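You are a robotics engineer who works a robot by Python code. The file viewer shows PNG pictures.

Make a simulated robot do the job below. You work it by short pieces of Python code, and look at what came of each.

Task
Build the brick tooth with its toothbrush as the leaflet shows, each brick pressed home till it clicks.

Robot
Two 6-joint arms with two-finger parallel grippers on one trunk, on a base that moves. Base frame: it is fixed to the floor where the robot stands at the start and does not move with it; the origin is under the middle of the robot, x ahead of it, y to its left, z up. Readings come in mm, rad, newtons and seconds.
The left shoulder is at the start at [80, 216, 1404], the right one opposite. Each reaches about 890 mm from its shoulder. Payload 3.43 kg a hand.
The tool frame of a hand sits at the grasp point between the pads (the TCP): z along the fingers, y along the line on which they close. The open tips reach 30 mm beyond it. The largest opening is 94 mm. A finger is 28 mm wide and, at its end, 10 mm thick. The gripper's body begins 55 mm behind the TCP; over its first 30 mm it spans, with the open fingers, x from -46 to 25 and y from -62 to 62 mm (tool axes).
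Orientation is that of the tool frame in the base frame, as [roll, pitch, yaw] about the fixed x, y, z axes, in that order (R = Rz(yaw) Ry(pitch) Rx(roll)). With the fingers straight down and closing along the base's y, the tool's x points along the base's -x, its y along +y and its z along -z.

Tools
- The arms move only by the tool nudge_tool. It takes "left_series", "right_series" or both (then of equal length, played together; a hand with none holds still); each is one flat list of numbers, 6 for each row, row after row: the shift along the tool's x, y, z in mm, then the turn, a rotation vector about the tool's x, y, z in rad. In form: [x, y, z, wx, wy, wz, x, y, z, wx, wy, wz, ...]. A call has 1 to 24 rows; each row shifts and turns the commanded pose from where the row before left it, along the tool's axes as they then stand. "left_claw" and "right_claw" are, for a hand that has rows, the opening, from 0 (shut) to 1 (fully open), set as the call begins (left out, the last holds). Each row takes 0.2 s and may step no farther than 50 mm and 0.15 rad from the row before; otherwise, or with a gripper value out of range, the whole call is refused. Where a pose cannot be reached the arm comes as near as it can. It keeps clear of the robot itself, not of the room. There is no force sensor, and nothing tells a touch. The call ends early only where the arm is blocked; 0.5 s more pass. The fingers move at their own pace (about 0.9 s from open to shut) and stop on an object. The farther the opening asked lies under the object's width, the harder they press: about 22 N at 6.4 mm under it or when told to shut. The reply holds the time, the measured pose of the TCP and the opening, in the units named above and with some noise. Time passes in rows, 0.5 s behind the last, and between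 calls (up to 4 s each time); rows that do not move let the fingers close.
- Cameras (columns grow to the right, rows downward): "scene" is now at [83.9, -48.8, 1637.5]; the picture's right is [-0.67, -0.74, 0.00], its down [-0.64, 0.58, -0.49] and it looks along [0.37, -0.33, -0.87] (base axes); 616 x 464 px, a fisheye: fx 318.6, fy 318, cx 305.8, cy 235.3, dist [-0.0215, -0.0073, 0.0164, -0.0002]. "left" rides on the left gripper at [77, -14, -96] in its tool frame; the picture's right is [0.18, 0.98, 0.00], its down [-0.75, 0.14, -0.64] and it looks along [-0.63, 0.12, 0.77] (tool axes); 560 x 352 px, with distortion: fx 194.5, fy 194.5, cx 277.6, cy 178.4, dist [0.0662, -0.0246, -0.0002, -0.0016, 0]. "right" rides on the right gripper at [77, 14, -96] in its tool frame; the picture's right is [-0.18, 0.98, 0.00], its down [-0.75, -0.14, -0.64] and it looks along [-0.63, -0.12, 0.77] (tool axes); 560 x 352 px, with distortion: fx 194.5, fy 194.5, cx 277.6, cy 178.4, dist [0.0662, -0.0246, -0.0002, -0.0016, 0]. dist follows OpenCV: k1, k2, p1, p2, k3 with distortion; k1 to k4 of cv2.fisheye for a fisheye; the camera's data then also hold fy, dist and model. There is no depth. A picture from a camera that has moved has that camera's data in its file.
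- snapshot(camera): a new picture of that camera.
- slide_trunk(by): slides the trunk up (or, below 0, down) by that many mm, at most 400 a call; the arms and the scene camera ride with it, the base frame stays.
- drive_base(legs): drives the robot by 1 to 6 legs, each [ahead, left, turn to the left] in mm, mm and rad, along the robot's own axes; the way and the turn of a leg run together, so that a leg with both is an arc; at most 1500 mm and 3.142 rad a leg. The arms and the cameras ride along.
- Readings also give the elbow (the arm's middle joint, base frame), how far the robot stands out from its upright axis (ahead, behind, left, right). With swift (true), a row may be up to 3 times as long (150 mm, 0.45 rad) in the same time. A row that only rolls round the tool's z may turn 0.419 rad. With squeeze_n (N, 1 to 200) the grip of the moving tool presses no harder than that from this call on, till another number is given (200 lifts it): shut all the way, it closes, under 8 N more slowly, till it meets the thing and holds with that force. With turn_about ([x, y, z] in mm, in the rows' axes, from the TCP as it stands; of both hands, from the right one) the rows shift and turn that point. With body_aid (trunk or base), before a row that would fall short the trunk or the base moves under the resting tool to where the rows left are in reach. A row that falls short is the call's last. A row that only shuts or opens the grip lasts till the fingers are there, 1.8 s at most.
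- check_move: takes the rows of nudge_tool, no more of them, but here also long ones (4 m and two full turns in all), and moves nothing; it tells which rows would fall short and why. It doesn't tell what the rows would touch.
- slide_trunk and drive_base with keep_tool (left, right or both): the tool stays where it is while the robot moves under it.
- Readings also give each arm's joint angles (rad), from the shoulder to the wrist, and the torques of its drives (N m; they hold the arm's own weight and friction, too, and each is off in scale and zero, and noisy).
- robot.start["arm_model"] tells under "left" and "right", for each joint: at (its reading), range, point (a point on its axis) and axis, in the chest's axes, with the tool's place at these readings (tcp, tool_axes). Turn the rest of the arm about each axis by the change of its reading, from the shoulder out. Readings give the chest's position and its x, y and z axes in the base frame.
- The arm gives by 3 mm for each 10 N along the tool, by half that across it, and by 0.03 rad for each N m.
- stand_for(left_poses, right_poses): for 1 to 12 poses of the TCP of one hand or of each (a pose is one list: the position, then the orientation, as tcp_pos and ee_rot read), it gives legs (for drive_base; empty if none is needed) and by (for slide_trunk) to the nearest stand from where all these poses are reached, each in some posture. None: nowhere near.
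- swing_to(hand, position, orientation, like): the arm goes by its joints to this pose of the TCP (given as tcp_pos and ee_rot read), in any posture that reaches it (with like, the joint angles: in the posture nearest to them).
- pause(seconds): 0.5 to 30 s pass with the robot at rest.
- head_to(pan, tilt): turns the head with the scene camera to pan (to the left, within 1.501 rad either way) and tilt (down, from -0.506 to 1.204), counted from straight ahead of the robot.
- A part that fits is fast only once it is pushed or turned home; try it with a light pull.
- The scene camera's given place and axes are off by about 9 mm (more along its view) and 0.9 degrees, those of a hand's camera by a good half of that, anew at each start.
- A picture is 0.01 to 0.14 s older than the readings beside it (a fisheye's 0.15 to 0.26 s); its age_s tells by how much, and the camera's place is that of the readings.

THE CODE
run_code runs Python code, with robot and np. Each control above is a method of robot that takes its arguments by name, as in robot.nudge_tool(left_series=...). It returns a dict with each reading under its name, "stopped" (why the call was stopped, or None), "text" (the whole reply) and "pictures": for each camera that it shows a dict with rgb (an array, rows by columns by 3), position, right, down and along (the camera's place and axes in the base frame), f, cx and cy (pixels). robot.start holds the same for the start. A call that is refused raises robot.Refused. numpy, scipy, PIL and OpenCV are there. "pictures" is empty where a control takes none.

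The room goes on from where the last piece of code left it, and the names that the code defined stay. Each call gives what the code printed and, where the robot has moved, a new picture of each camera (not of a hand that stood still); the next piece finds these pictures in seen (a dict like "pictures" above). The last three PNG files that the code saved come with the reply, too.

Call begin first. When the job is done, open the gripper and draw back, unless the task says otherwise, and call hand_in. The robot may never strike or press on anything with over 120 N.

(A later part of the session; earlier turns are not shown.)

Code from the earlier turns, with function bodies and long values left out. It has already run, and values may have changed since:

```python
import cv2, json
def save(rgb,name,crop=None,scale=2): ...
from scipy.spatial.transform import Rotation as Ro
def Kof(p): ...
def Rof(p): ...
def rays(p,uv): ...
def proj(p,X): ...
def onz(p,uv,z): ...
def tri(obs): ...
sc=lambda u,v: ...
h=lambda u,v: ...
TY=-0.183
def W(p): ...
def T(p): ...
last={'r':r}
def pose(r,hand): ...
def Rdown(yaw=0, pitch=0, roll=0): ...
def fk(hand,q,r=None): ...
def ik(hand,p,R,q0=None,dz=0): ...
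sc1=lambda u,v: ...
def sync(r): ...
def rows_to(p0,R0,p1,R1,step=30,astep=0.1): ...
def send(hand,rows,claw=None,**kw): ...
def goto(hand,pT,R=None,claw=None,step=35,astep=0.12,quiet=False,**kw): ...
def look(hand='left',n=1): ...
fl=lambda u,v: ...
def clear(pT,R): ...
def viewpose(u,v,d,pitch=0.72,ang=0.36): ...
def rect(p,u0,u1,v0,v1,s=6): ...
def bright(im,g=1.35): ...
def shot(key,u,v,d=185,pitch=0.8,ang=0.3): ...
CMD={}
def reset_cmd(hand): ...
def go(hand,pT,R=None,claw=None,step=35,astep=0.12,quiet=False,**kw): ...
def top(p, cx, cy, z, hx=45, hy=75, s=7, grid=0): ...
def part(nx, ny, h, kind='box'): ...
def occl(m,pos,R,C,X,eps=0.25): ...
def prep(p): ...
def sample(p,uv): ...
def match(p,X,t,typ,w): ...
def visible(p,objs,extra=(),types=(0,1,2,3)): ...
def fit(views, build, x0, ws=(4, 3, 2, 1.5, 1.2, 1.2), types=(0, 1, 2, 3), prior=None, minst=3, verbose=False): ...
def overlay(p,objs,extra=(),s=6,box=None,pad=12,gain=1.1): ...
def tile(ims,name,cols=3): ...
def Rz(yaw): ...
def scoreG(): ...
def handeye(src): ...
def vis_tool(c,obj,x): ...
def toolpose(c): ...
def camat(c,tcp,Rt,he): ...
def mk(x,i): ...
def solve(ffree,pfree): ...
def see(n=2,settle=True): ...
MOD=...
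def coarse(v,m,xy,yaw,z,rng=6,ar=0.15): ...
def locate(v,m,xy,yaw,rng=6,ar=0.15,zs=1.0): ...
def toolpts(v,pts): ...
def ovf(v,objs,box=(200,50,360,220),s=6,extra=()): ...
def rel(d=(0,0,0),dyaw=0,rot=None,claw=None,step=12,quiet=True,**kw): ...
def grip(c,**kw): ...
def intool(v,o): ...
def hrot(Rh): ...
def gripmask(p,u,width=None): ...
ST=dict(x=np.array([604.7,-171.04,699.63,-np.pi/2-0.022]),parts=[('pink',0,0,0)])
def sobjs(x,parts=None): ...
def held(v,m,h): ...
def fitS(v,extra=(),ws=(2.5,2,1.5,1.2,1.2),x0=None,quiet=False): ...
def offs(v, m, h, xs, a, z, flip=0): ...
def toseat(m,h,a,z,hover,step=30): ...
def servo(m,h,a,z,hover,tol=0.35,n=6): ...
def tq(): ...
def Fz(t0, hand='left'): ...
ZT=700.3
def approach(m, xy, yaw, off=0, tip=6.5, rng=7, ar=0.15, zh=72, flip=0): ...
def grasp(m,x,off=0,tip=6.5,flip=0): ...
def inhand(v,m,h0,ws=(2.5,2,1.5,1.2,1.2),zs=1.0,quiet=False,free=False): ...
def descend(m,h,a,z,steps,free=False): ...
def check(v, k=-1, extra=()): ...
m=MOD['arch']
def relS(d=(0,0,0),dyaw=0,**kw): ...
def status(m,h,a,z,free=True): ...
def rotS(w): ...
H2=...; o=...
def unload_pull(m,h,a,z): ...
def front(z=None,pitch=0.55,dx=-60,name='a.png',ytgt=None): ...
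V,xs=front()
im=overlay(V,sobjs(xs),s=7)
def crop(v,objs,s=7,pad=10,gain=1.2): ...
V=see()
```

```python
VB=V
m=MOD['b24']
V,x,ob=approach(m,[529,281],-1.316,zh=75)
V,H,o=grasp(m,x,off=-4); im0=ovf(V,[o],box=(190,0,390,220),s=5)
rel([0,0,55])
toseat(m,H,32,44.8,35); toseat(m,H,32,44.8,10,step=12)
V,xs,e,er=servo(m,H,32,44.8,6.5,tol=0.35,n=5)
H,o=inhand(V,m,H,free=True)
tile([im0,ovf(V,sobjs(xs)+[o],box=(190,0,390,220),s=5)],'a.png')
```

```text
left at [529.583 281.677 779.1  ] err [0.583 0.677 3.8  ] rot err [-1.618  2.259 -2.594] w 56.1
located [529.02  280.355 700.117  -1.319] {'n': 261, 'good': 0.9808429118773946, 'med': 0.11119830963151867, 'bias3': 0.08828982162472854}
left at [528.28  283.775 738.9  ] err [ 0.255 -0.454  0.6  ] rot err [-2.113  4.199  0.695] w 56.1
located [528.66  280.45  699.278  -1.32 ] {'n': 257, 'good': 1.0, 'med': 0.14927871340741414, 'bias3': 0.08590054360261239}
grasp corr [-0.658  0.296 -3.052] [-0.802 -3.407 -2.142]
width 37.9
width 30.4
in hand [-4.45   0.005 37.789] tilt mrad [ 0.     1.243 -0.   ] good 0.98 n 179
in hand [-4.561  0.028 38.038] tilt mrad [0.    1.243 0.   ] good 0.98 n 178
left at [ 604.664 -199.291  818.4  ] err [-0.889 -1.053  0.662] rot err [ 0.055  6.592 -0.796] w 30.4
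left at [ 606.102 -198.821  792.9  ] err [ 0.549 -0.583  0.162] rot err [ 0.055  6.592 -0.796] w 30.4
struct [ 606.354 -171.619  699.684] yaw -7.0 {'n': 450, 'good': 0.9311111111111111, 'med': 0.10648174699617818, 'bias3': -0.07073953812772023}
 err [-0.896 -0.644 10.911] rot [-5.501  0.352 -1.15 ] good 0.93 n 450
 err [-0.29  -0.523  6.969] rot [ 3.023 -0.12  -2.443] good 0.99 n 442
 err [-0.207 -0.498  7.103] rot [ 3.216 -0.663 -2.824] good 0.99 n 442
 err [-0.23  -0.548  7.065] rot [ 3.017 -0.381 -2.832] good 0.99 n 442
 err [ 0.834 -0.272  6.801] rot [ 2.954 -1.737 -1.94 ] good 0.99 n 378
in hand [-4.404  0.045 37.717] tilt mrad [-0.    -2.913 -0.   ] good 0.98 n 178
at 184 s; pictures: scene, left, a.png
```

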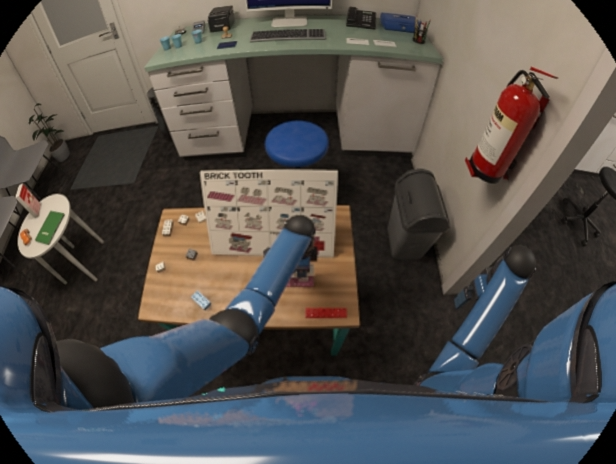

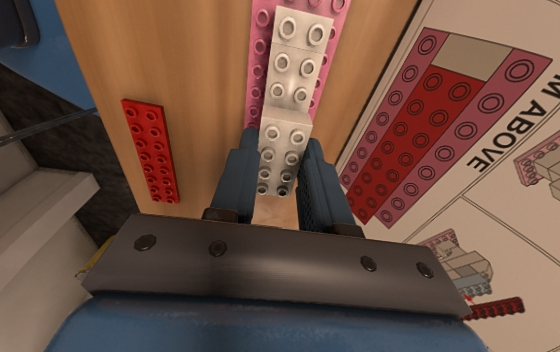

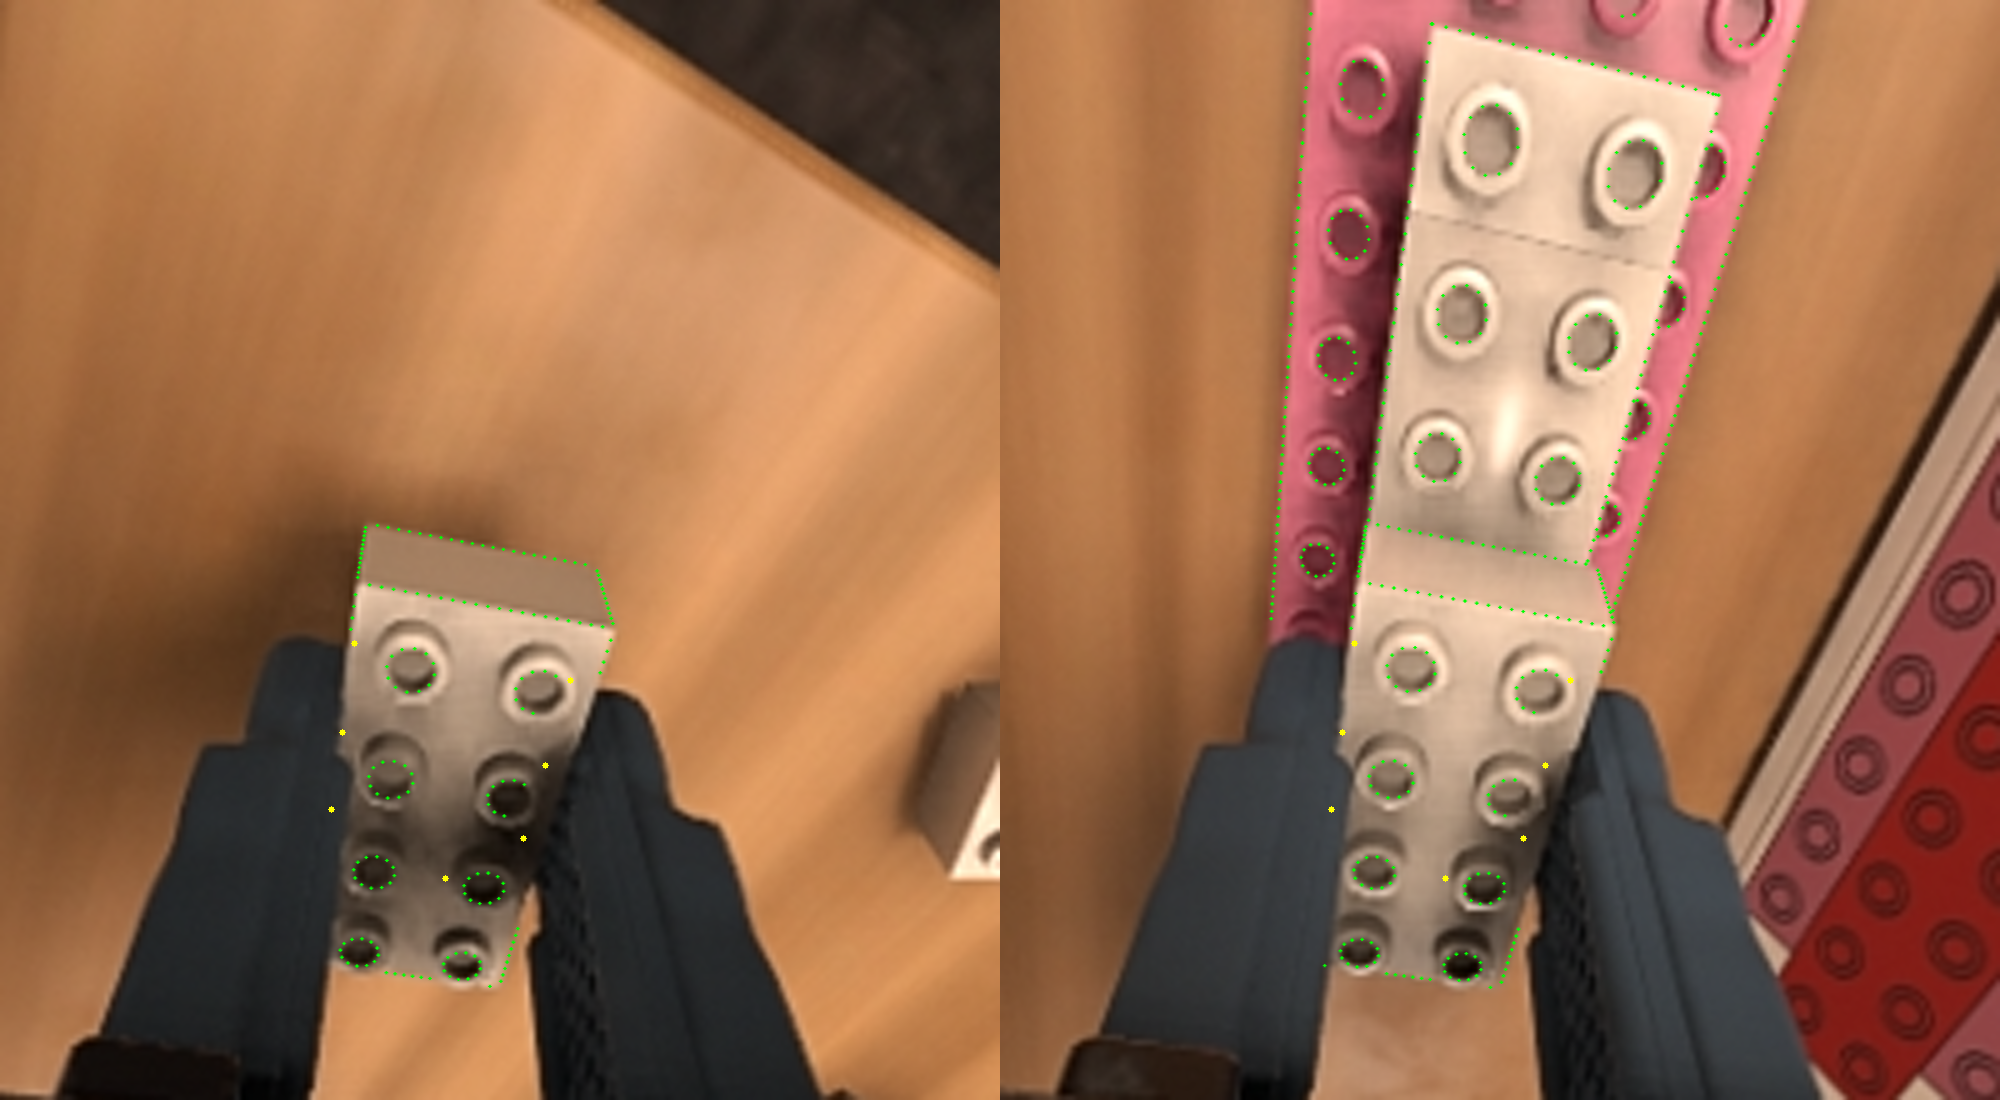

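```python
def status(m,h,a,z,free=True,keep=True):
    v=see(); xs,info=fitS(v,[held(v,m,h)],quiet=True); h,o=inhand(v,m,h,quiet=True,zs=3,free=free); e,er,_=offs(v,m,h,xs,a,z)
    cm=T(CMD['left'][0])-T(v['tcp']); LS.update(e=e,er=er,cm=cm,good=info['good'])
    if keep and info['good']>.7: ST['x']=np.r_[xs[:2],699.9,xs[3]]
    print('err',np.round(e,2),'rot',np.round(er*1000),'hand',np.round(h[0],2),np.round(hrot(h[1])[1]*1000),'plate',np.round(xs[:3],1),np.round(xs[3:]*1000+[1570.8,0,0]),'%.2f'%info['good'],'cmd-meas',np.round(cm,1))
    return v,xs,h,o
LS={}
def touch(m,h,a,z,dzs=(1.5,1.5,1.5,1),extra=4,free=False):
    v,xs,h,o=status(m,h,a,z,free); k=0; dzs=list(dzs)
    while True:
        e,er=LS['e'],LS['er']; lat=max(abs(e[0]),abs(e[1])+abs(er[2])*(m['a']-8))
        if not dzs:
            k+=1
            if lat<0.4 or k>extra: break
        dz=dzs.pop(0) if dzs else 0
        g=0.7 if e[2]>4.8 else 1.0
        relS([-g*e[0]*(abs(e[0])>.2),-g*e[1]*(abs(e[1])>.15),-dz],dyaw=-0.7*er[2]*(abs(er[2])>.003),step=2)
        v,xs,h,o=status(m,h,a,z,free)
    return v,xs,h,o
def press(m,h,a,z,dzs,free=True):
    for dz in dzs:
        rel([0,0,-dz],step=2); v,xs,h,o=status(m,h,a,z,free)
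    return v,xs,h,o
V,xs,H2,o=touch(m,H,32,44.8)
```

```text
err [ 0.65 -0.3   7.06] rot [ 3. -6. -2.] hand [-4.4   0.05 37.7 ] -3.0 plate [ 606.3 -171.3  699.8] [-7.  1. -1.] 0.98 cmd-meas [ 0.8  0.5 -0.8]
err [0.16 0.61 6.05] rot [ 4. -6. -2.] hand [-4.38  0.01 37.67] -3.0 plate [ 606.1 -171.3  700.3] [-7.  1.  0.] 0.98 cmd-meas [ 0.1  0.5 -1.7]
err [0.07 0.01 3.94] rot [ 3. -6.  0.] hand [-4.39  0.04 37.7 ] -3.0 plate [ 606.8 -171.4  700.5] [-9.  1. -1.] 0.99 cmd-meas [-0.2  0.5 -1.4]
err [0.05 0.01 3.64] rot [ 3. -6.  0.] hand [-4.37  0.03 37.66] -3.0 plate [ 606.7 -171.2  700.7] [-9.  1. -1.] 0.99 cmd-meas [-0.2  0.3 -2.8]
err [0.04 0.02 3.6 ] rot [ 3. -6.  0.] hand [-4.37  0.04 37.66] -3.0 plate [ 606.7 -171.2  700.7] [-9.  1. -1.] 0.99 cmd-meas [-0.2  0.3 -3.7]
at 189 s; pictures: scene, left
```

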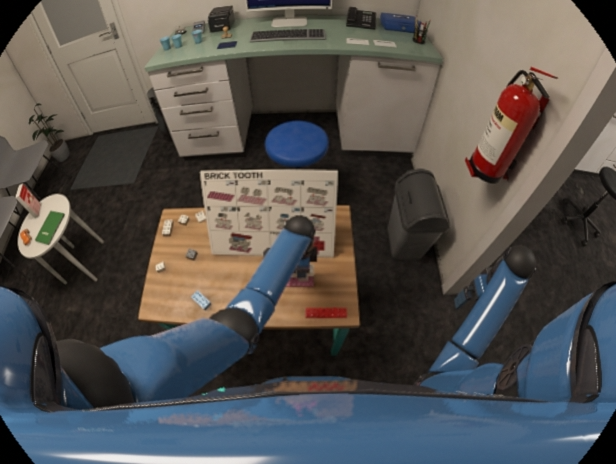

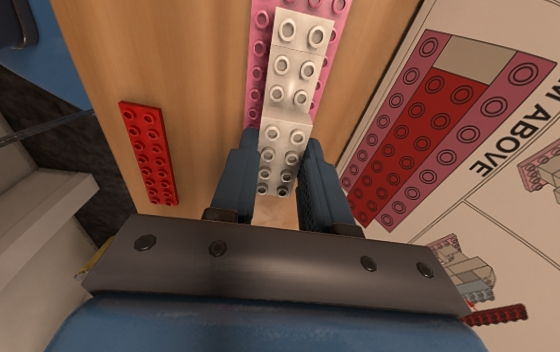

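```python
V,xs,H2,o=press(m,H2,32,44.8,[2.5,2.5,2.5,2.5,2])
```

```text
err [0.02 0.03 3.35] rot [ 4. -3.  0.] hand [-4.35  0.03 37.66] -2.0 plate [ 606.6 -171.3  700. ] [-8.  1. -1.] 0.99 cmd-meas [-0.1  0.5 -5.3]
err [0.02 0.06 3.1 ] rot [ 4. -3.  1.] hand [-4.33  0.02 37.65] -2.0 plate [ 606.7 -171.5  699.4] [-8.  1. -1.] 0.98 cmd-meas [-0.2  0.7 -6.9]
err [-0.01  0.03  1.24] rot [ 4. -1.  0.] hand [-4.32  0.01 37.63] -1.0 plate [ 606.3 -170.8  699.4] [-10.   2.  -1.] 0.98 cmd-meas [ 0.2  0.  -7.5]
err [-0.    0.06  0.27] rot [ 3. -3.  0.] hand [-4.32  0.02 37.64] -1.0 plate [ 607.1 -170.4  700.4] [-10.   3.  -2.] 0.99 cmd-meas [ -0.5  -0.3 -10. ]
err [-0.    0.07  0.28] rot [ 3. -3.  0.] hand [-4.32  0.01 37.62] -1.0 plate [ 607.1 -170.4  700.4] [-10.   3.  -2.] 0.99 cmd-meas [ -0.6  -0.3 -12. ]
at 194 s; pictures: scene, left
```

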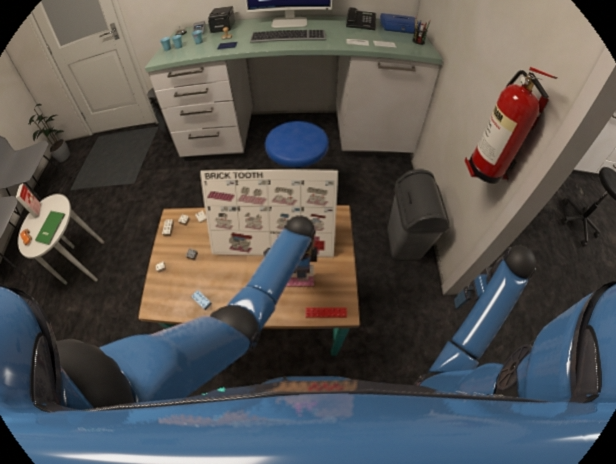

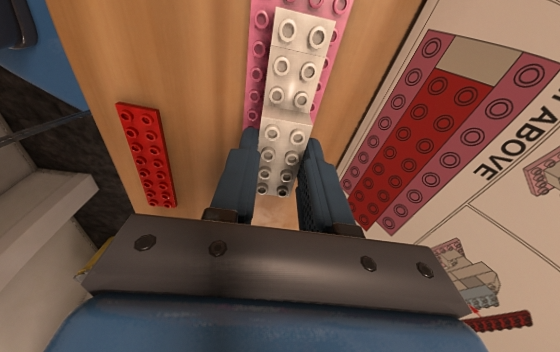

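```python
unload_pull(m,H2,32,44.8)
ST['parts'].append(('b24',32,44.8,0))
V=see(); xs=check(V); ST['x']=np.r_[xs[:2],699.9,xs[3]]
go('left',[440,-100,850],Rdown(-2.4),claw=1)
V=see()
print(T([*last['r']['robot x, y, heading'][:2],0]),last['r']['stands out'])
tile([top(V,100,-150,0,550,650,.7,100),top(V,100,-150,230,550,650,.7,100),top(VB,100,-150,0,550,650,.7,100),top(VB,100,-150,230,550,650,.7,100)],'a.png',2)
print(robot.stand_for(left_poses=[list(W([xx,yy,737]))+list(Ro.from_matrix(Rdown(0)).as_euler('xyz')) for xx,yy in[(800,303),(837,244),(849,176)]]))
```

```text
unload [ 0.611  0.306 11.976]
err [-0.04  0.05  0.35] rot [ 3. -3.  0.] hand [-4.28  0.02 37.56] -0.0 plate [ 606.6 -171.7  700. ] [-9.  0. -0.] 0.99 cmd-meas [ 0.3  0.9 -1.2]
err [-0.03  0.05  0.33] rot [ 4. -3.  0.] hand [-4.28  0.02 37.56] -0.0 plate [ 606.9 -171.6  703.2] [-9.  1. -0.] 0.99 cmd-meas [-0.1  0.8 -0.9]
width 46.5
check ('b24', 32, 44.8, 0) shift [-0.02 -0.09  0.37] struct [ 607.6 -170.7  700.2] [-9.  1. -1.] good 0.95
left at [439.694 -99.75  852.9  ] err [-0.306  0.25   2.9  ] rot err [-4.066 -2.357 -3.59 ] w 94.1
[  87.28 -219.38    0.  ] [422.0, 383.0, 367.0, 497.0]
{'stopped': None, 'text': 'legs: [[225.0, 225.0, 0.0]]\nby: -200.0', 'legs': [[225.0, 225.0, 0.0]], 'by': -200.0, 'pictures': {}}
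at 203 s; pictures: scene, left, a.png
```

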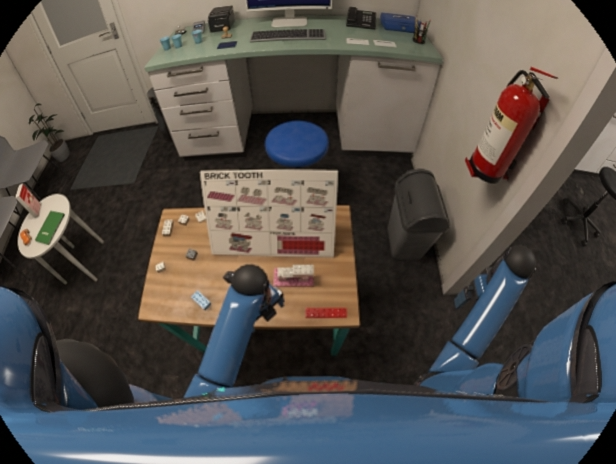

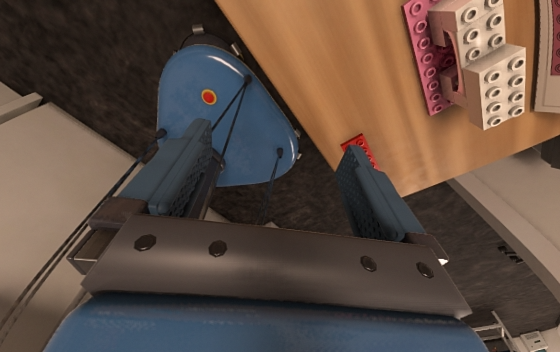

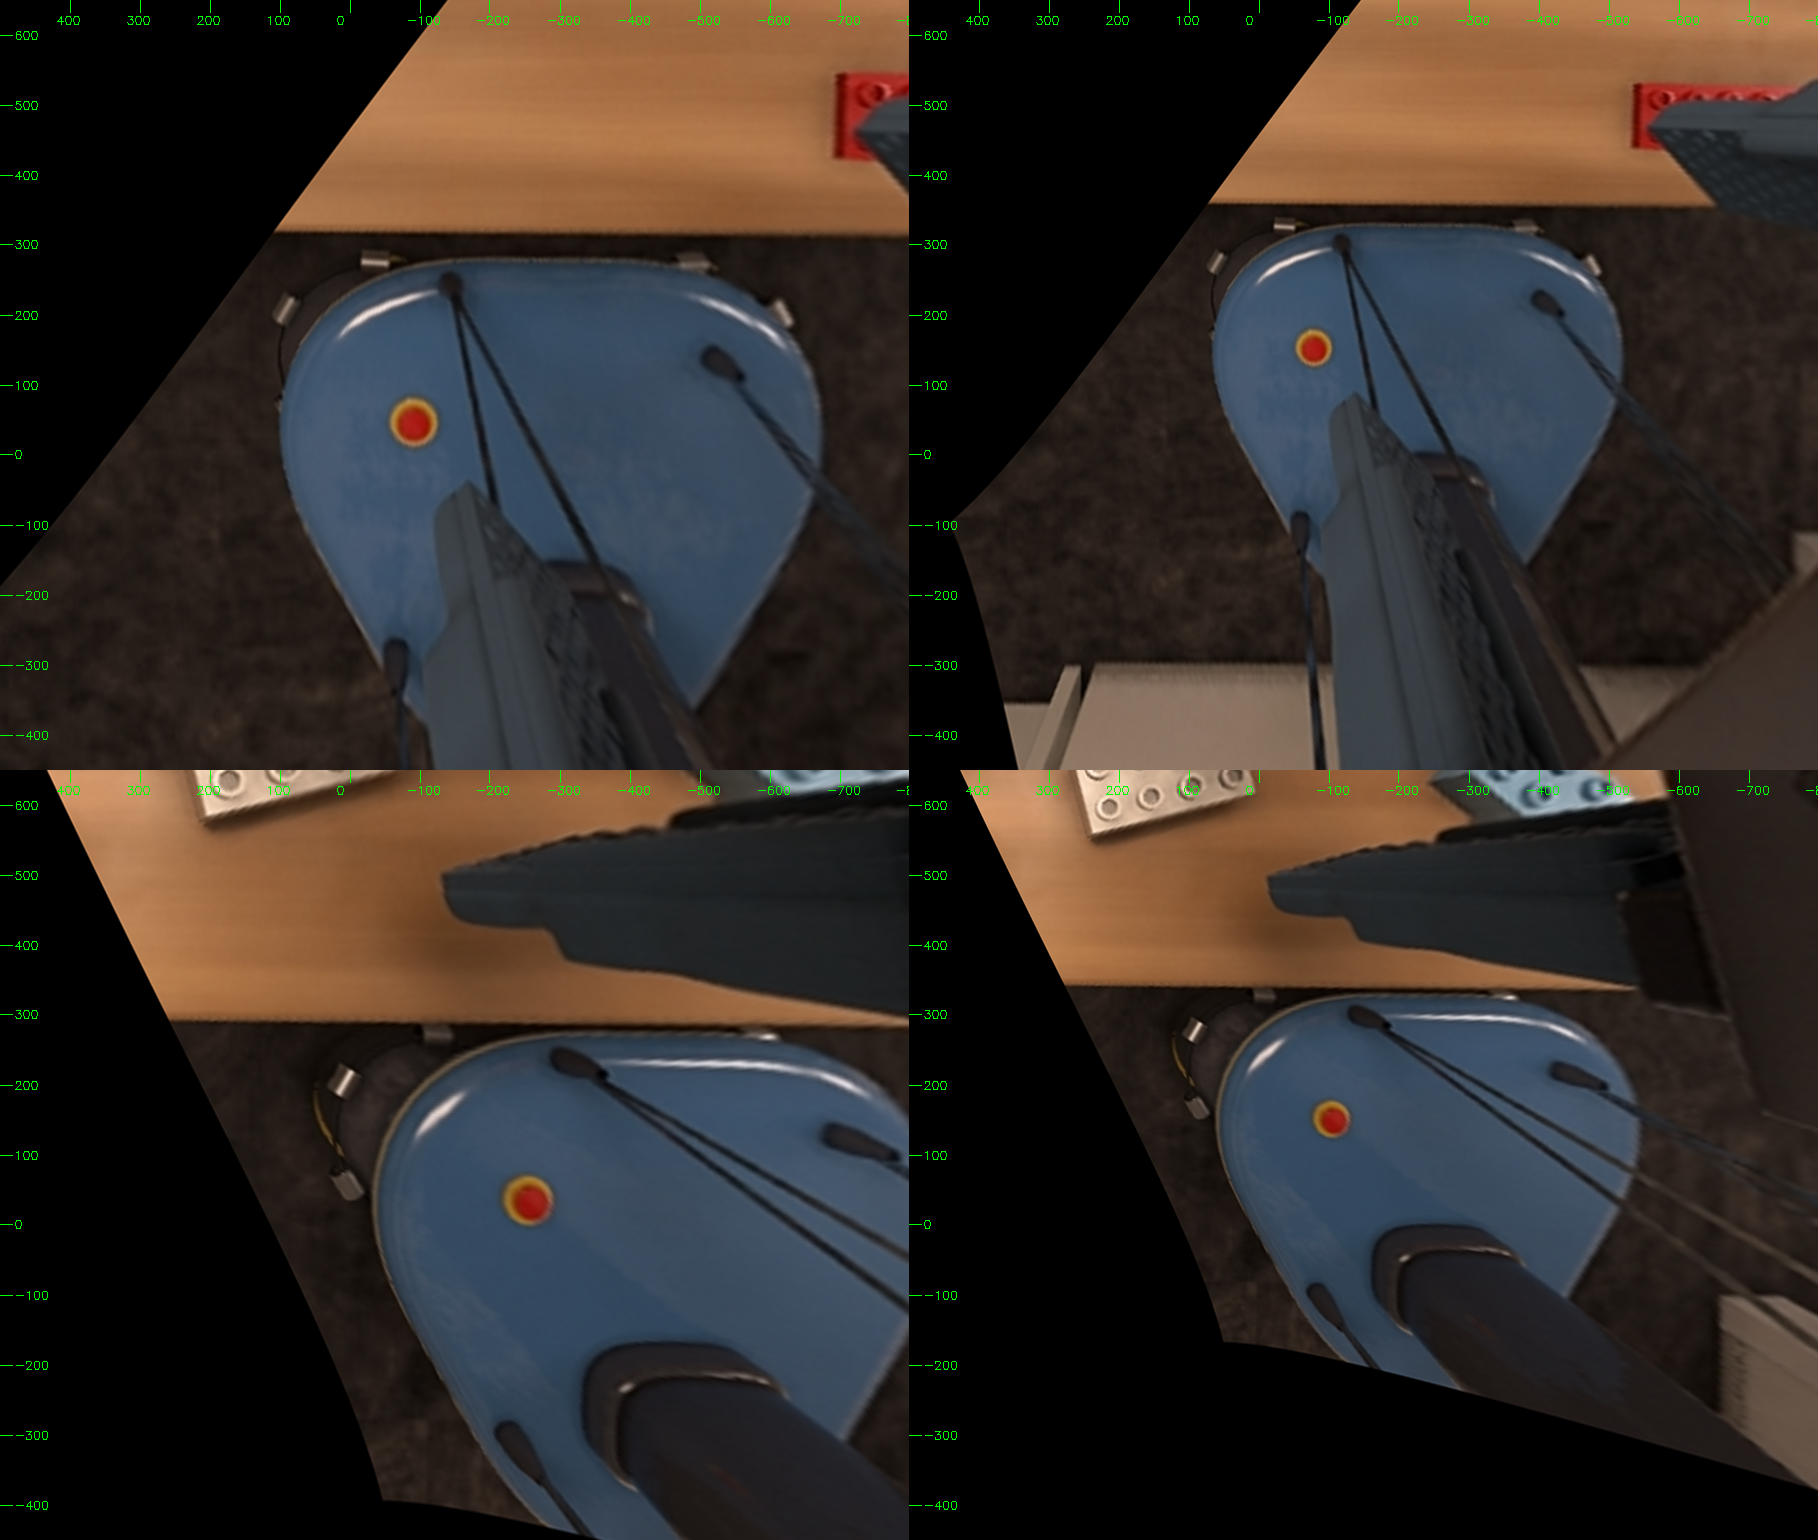

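```python
go('left',[440,-100,880],Rdown(0),quiet=True)
r=sync(robot.drive_base(legs=[[0,240,0],[55,0,0],[0,0,-0.6]])); print(r['stopped'])
print(T([*r['robot x, y, heading'][:2],0]),r['robot x, y, heading'][2]-TY,T(pose(r,'left')[0]),T(pose(r,'right')[0]))
r=sync(robot.slide_trunk(by=-50)); r=sync(robot.head_to(pan=0.55,tilt=1.05)); r=sync(robot.pause(seconds=0.5))
print(r['text'])
for pT,yw in [([800,303,737],0),([837,244,737],0),([849,176,737],0),([849,176,790],0),([520,129,737],0.9),([606,-171,880],-1.57),([480,-280,735],-1.57),([640,100,880],-1.)]:
    print(pT,ik('left',W(pT),Rdown(yw)))
```

```text
None
[144.613  16.492   0.   ] -0.605 [505.176 -79.902 883.1  ] [ 174.252 -531.057  938.5  ]
t: 214.8
left_tcp_pos: [481.8, -451.1, 832.0]
left_ee_rot: [3.141, -0.004, 2.362]
left_gripper_width: 94.1
left_joint angles: [-0.323, -0.18, 0.0, 2.014, 0.0, -1.838, 0.33]
left_joint torques: [-0.75, 3.96, 0.49, 4.7, 0.17, -0.38, -0.06]
left_elbow: [344.3, -166.7, 989.9]
right_tcp_pos: [75.2, -834.7, 888.4]
right_ee_rot: [3.141, 0.001, 2.351]
right_gripper_width: 93.9
right_joint angles: [0.703, -0.002, 0.0, 2.014, 0.0, -2.012, -0.703]
right_joint torques: [-0.1, 6.65, -0.41, 6.41, -0.15, -0.04, -0.14]
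right_elbow: [51.4, -533.7, 989.5]
trunk travel left (down, up): [-685.0, 155.0]
robot x, y, heading: [145.1, -290.1, -0.786]
stands out: [401.0, 388.0, 366.0, 497.0]
chest position: [145.6, -287.0, 1353.8]
chest axes: [[0.7042, -0.71, -0.0001], [0.71, 0.7042, 0.0], [0.0001, -0.0001, 1.0]]
head pan, tilt: [0.552, 1.052]
[800, 303, 737] (array([ 0.92 ,  0.438,  0.   ,  0.933, -0.   , -1.371, -0.314]), 2.5898414605353417e-13)
[837, 244, 737] (array([ 0.788,  0.531,  0.   ,  0.778, -0.   , -1.308, -0.182]), 3.37429902766573e-13)
[849, 176, 737] (array([ 0.654,  0.551,  0.   ,  0.742, -0.   , -1.293, -0.047]), 1.537254432339659e-13)
[849, 176, 790] (array([ 0.654,  0.485,  0.   ,  1.027, -0.   , -1.512, -0.047]), 1.4024599662076782e-13)
[520, 129, 737] (array([ 0.487, -0.448,  0.   ,  1.917, -0.   , -1.468,  1.019]), 3.104235664924756e-13)
[606, -171, 880] (array([-0.262,  0.212,  0.   ,  1.72 ,  0.   , -1.932, -0.702]), 2.951808679456241e-13)
[480, -280, 735] (array([-0.636,  0.312,  0.   ,  1.121,  0.   , -1.433, -0.328]), 4.723526971905663e-13)
[640, 100, 880] (array([ 0.44 , -0.085,  0.   ,  2.075, -0.   , -1.99 , -0.834]), 8.158528797462232e-13)
at 215 s; pictures: scene, right, left
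```

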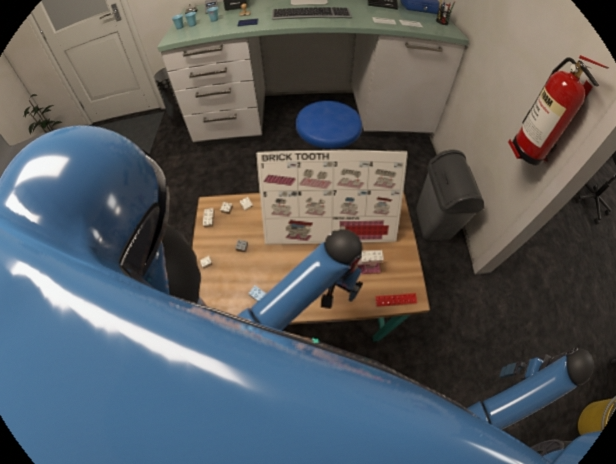

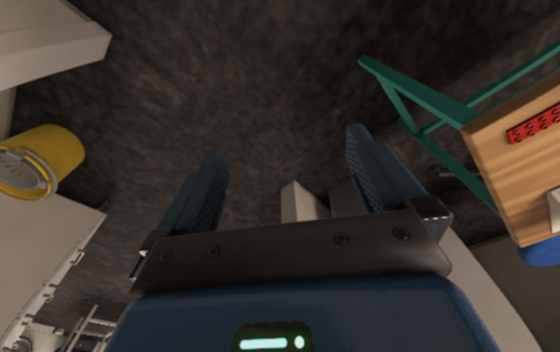

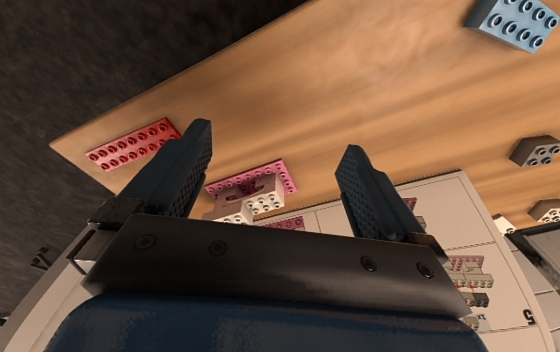

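```python
v=see(settle=False); CMD['left']=(v['tcp'],v['Rt'])
xs,info=fitS(v,ws=(6,5,4,3,2,1.5,1.2))
go('left',[600,150,830],Rdown(0),claw=1)
go('left',[760,260,810],Rdown(0))
V=see(); VF=V
tile([top(V,770,220,ZT+23.5,150,150,3.5,20)],'a.png')
```

```text
struct [ 606.765 -170.841  700.079] yaw -5.4 {'n': 690, 'good': 0.8043478260869565, 'med': 0.23826349970634528, 'bias3': 0.4222304176876038}
left at [599.272 149.655 829.3  ] err [-0.728 -0.345 -0.7  ] rot err [-4.589 -3.006  2.4  ] w 94.1
left at [761.613 259.939 810.6  ] err [ 1.613 -0.061  0.6  ] rot err [ 2.593 -1.999  0.41 ] w 94.1
at 219 s; pictures: scene, left, a.png
```

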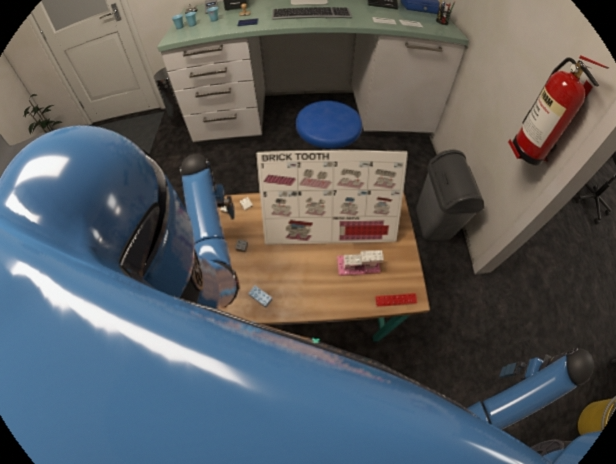

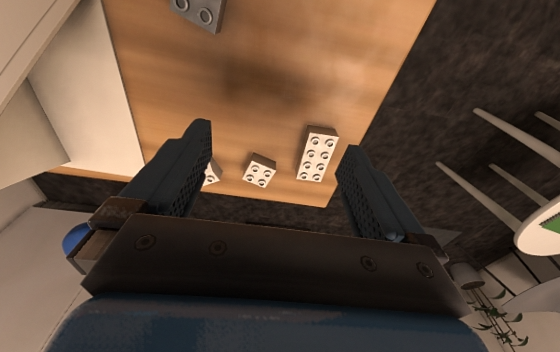

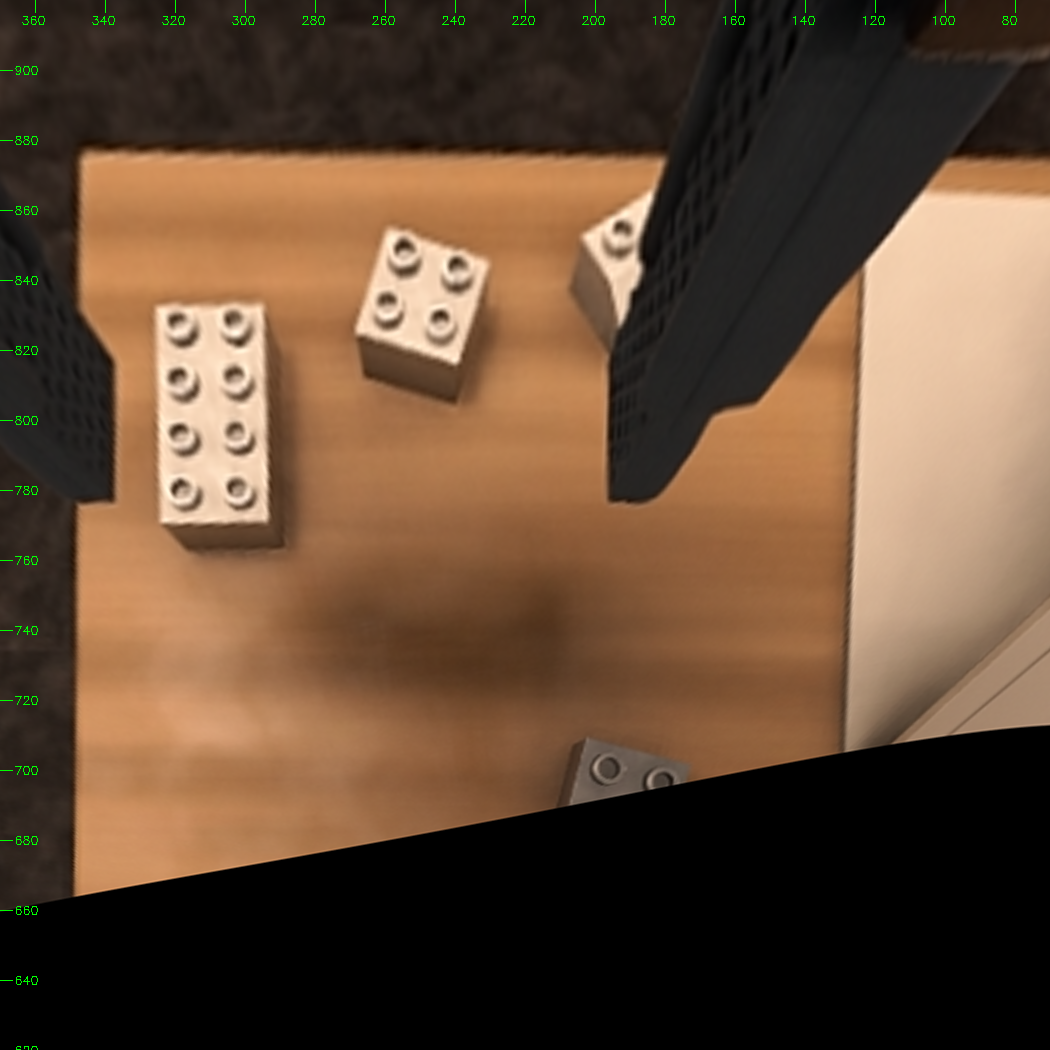

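```python
ST['x']=np.r_[xs[:2],699.9,xs[3]]
m=MOD['b24']
V,x,ob=approach(m,[803,310],0.02,zh=75)
V,H,o=grasp(m,x,off=5,tip=5.5); im0=ovf(V,[o],box=(190,0,390,220),s=5)
rel([0,0,45])
go('left',[600,200,835],Rdown(-0.6),quiet=True)
go('left',[595,0,835],Rdown(-1.57),quiet=True)
toseat(m,H,-35,44.8,45); toseat(m,H,-35,44.8,28,step=12)
V,xs,H,o=status(m,H,-32,44.8,free=False)
tile([im0,ovf(V,sobjs(xs)+[o],box=(190,0,390,220),s=5)],'a.png')
```

```text
left at [804.443 309.867 775.   ] err [ 1.443 -0.133 -0.3  ] rot err [-1.626  1.973 -6.591] w 55.8
located [804.973 310.677 700.227   0.023] {'n': 262, 'good': 0.9618320610687023, 'med': 0.1112079520773227, 'bias3': 0.09057791350120403}
left at [809.683 310.125 735.9  ] err [-0.288 -0.667 -1.4  ] rot err [ 1.524  3.035 -0.459] w 55.8
located [804.228 311.077 700.015   0.023] {'n': 259, 'good': 0.9806949806949807, 'med': 0.14359768726363842, 'bias3': 0.04129064539276502}
grasp corr [-0.586  0.094 -1.411] [-1.344 -2.952  0.616]
width 38.1
width 30.7
in hand [ 5.63   0.011 35.598] tilt mrad [0.    2.015 0.   ] good 0.97 n 184
in hand [ 5.561  0.034 35.739] tilt mrad [-0.     2.015 -0.   ] good 0.89 n 184
left at [ 606.404 -141.103  822.9  ] err [-0.486  0.299 -2.539] rot err [ 2.976 -3.612 -2.388] w 30.7
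left at [ 605.661 -140.935  807.1  ] err [-1.229  0.467 -1.339] rot err [ 4.976 -3.626 -2.391] w 30.7
err [-3.15 -0.55 26.89] rot [3. 6. 3.] hand [ 5.71  0.06 35.57] 2.0 plate [ 606.1 -170.6  700.5] [-11.   0.  -1.] 0.93 cmd-meas [ 1.2 -0.1  0.7]
at 235 s; pictures: scene, left, a.png
```

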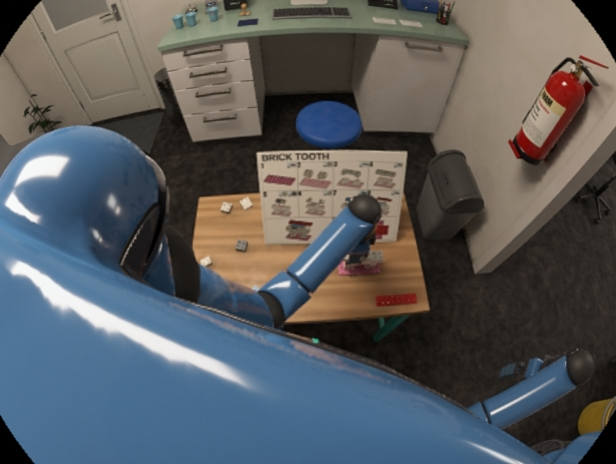

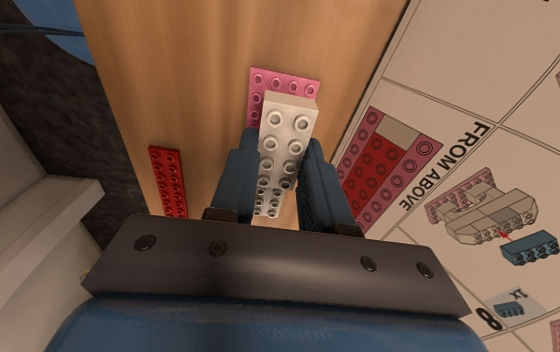

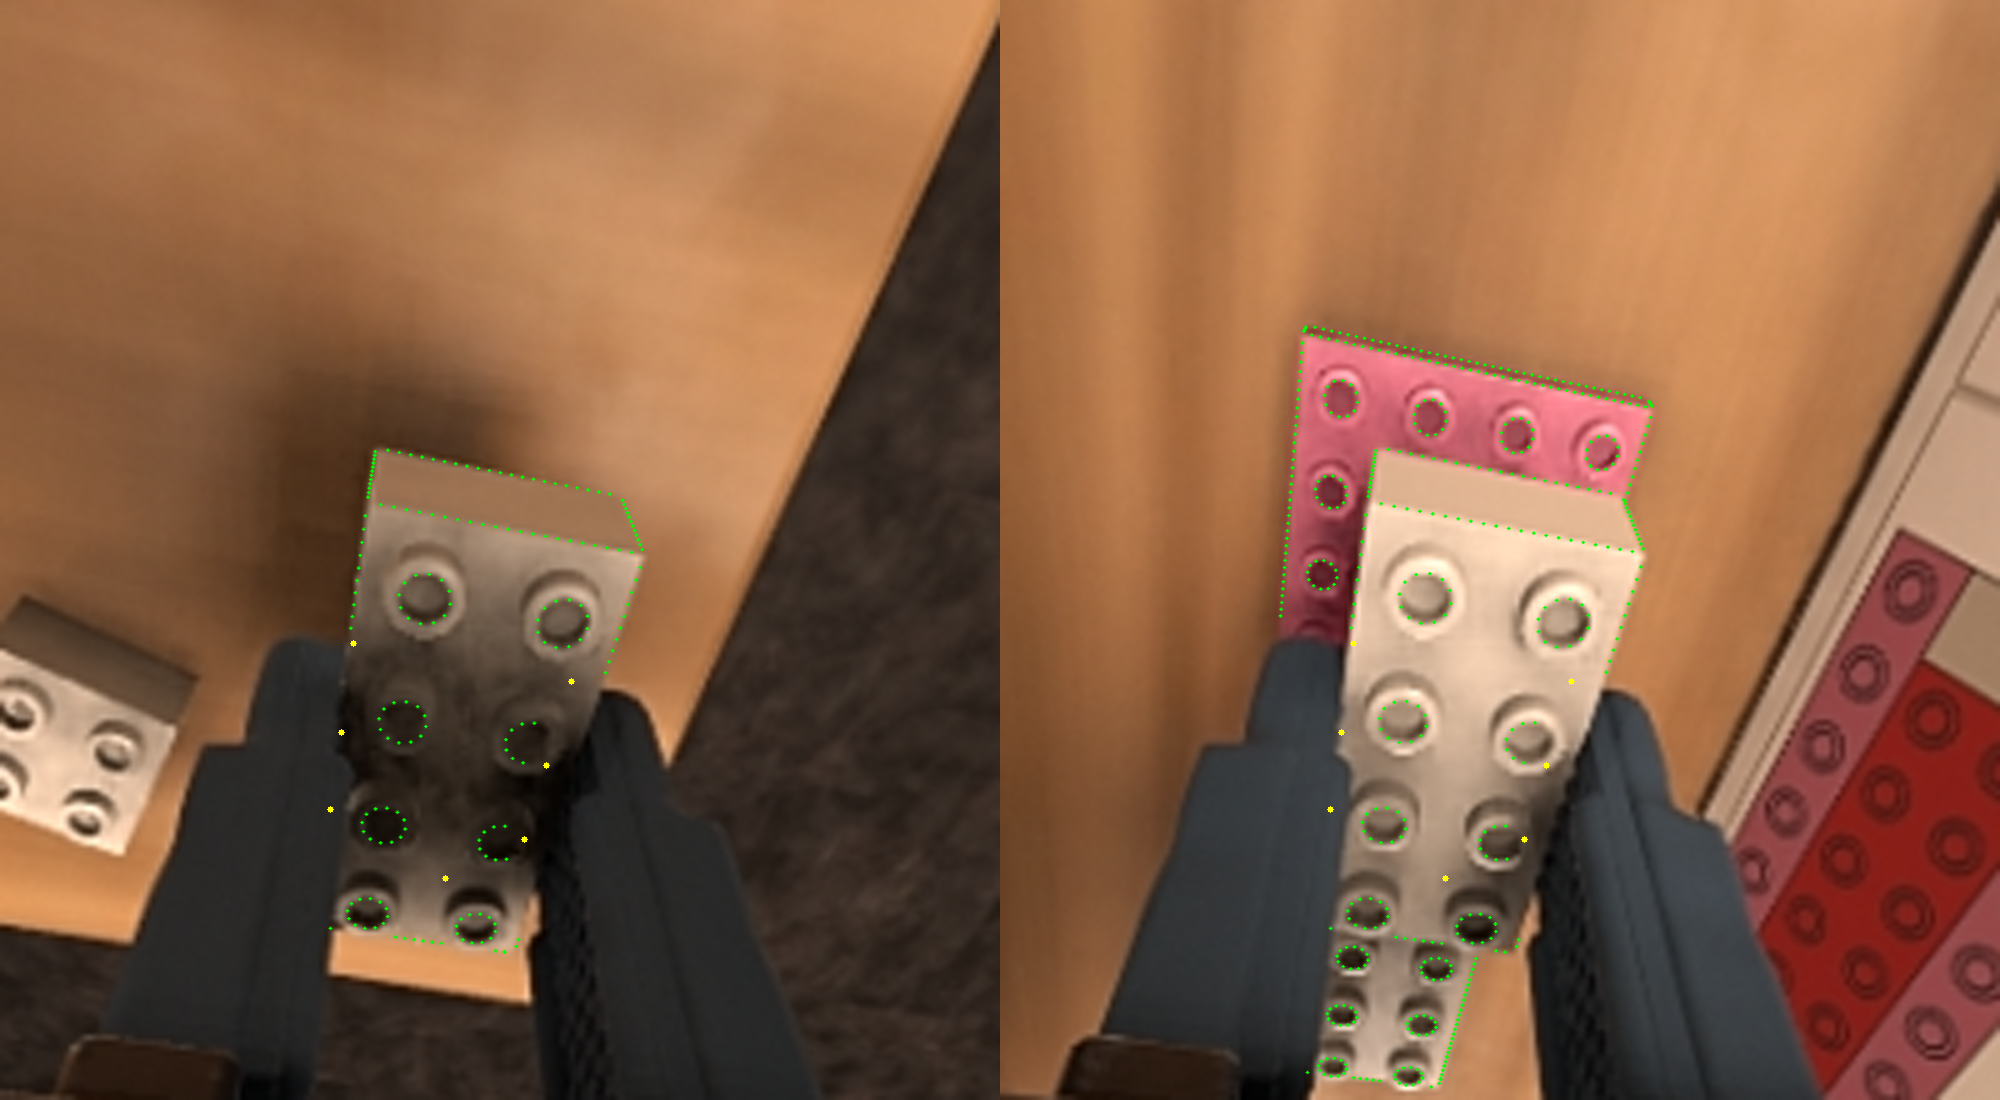

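```python
relS([1.2,0.4,-18],step=6); V,xs,H,o=status(m,H,-32,44.8,free=False)
V,xs,e,er=servo(m,H,-32,44.8,6.8,tol=0.45,n=3)
V,xs,H2,o=touch(m,H,-32,44.8)
tile([ovf(V,sobjs(xs)+[o],box=(190,0,390,220),s=5)],'a.png')
```

```text
err [-1.6   0.09 10.33] rot [4. 5. 2.] hand [ 5.75  0.07 35.51] 2.0 plate [ 607.  -170.6  700.1] [-11.   1.  -0.] 0.91 cmd-meas [ 0.   0.3 -0.3]
struct [ 607.027 -170.423  699.976] yaw -11.0 {'n': 267, 'good': 0.8913857677902621, 'med': 0.13249704465405368, 'bias3': 0.0451861809465956}
 err [-1.738  0.01  10.308] rot [3.829 2.836 2.331] good 0.89 n 267
 err [-0.545  0.077  6.871] rot [3.693 4.373 2.718] good 0.94 n 262
 err [-0.547 -0.018  6.822] rot [3.768 5.608 2.512] good 0.94 n 261
err [-0.51  0.04  6.8 ] rot [4. 5. 3.] hand [ 5.73  0.07 35.57] 2.0 plate [ 606.8 -169.9  700.1] [-11.   0.   0.] 0.92 cmd-meas [ 0.3 -0.9  0.1]
err [-0.42  0.19  5.68] rot [4. 4. 3.] hand [ 5.73  0.07 35.56] 2.0 plate [ 607.7 -171.1  700.5] [-10.   0.  -0.] 0.88 cmd-meas [-0.7  0.1 -0.7]
err [-0.17 -0.74  4.17] rot [4. 4. 3.] hand [ 5.76  0.07 35.52] 2.0 plate [ 607.6 -170.5  700. ] [-11.   0.  -0.] 0.97 cmd-meas [ 0.2 -0.6 -0.2]
err [0.12 0.03 3.43] rot [4. 4. 2.] hand [ 5.74  0.06 35.54] 2.0 plate [ 607.1 -169.6  699.6] [-9.  1.  1.] 0.91 cmd-meas [ 0.6 -1.2 -0.5]
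err [0.12 0.06 3.31] rot [3. 4. 2.] hand [ 5.73  0.07 35.56] 2.0 plate [ 607.1 -169.6  699.5] [-9.  1.  0.] 0.90 cmd-meas [ 0.6 -1.2 -1.3]
at 243 s; pictures: scene, left, a.png
```

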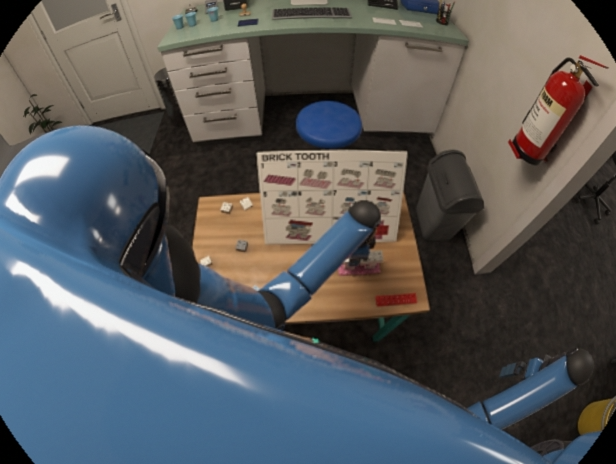

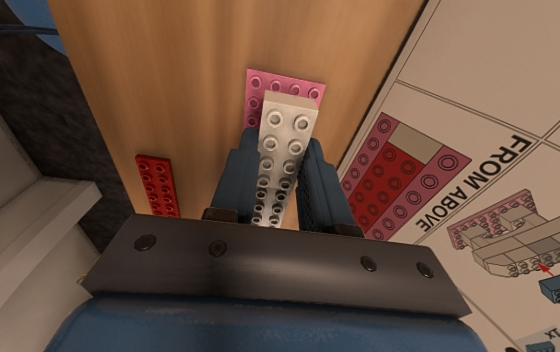

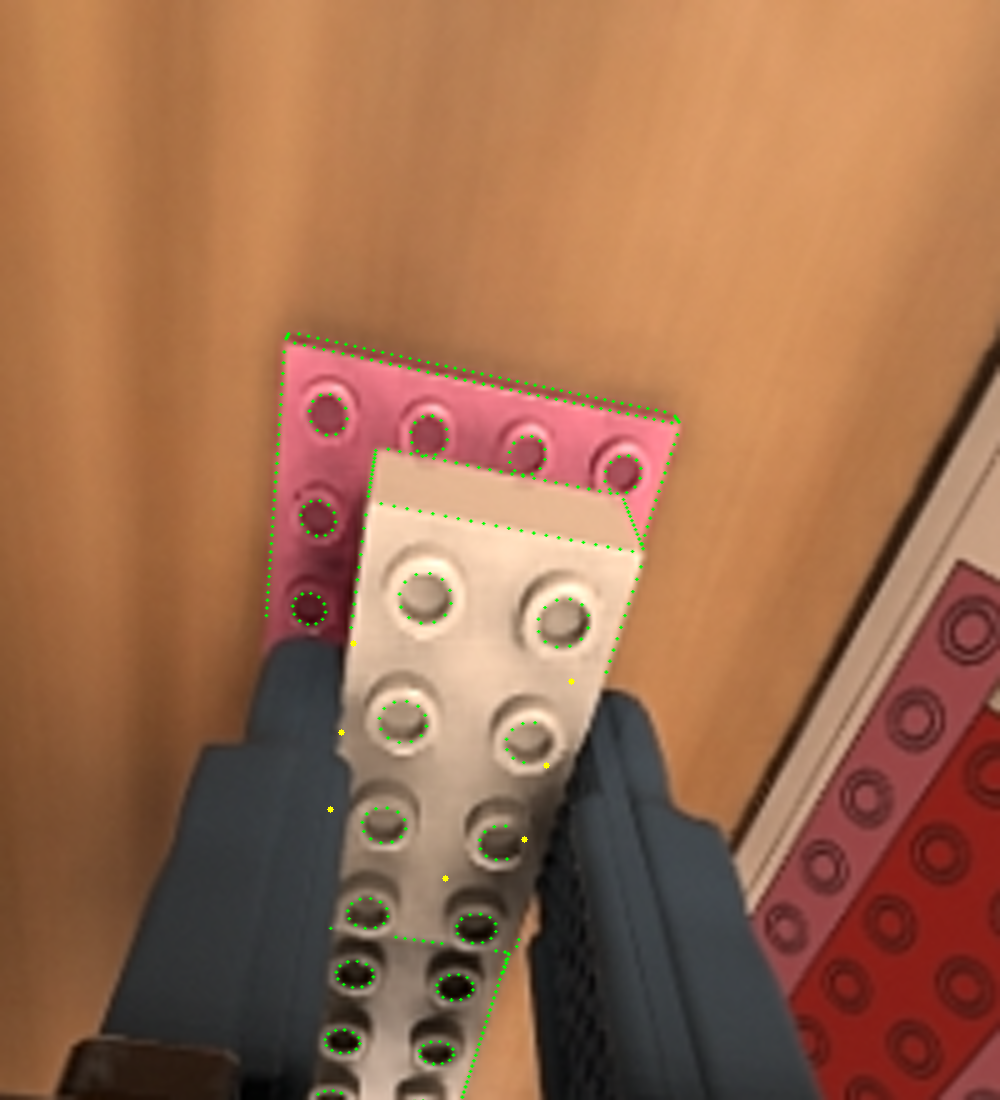

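```python
V,xs,H2,o=press(m,H2,-32,44.8,[3,3,2.5,2.5,2])
```

```text
err [0.26 0.03 3.04] rot [4. 0. 1.] hand [ 5.61  0.08 35.6 ] -2.0 plate [ 607.2 -169.7  699.6] [-8.  0.  0.] 0.91 cmd-meas [ 0.6 -1.2 -4.2]
err [0.13 0.01 0.26] rot [3. 4. 0.] hand [ 5.71  0.07 35.62] 1.0 plate [ 607.4 -171.   700.4] [-8. -0.  0.] 0.90 cmd-meas [ 0.4  0.1 -5.2]
err [0.14 0.03 0.16] rot [ 4. -1.  0.] hand [ 5.68  0.09 35.65] 1.0 plate [ 607.2 -170.6  700.5] [-10.  -0.   0.] 0.90 cmd-meas [ 0.5 -0.4 -7.7]
err [0.13 0.03 0.1 ] rot [2. 0. 0.] hand [ 5.71  0.07 35.62] 1.0 plate [ 607.3 -170.7  700.5] [-10.  -0.   1.] 0.90 cmd-meas [  0.4  -0.3 -10.2]
err [0.09 0.03 0.21] rot [ 5. -0.  1.] hand [ 5.72  0.07 35.49] -0.0 plate [ 607.3 -170.8  700.4] [-10.  -0.   2.] 0.89 cmd-meas [  0.4  -0.3 -12.1]
at 249 s; pictures: scene, left
```

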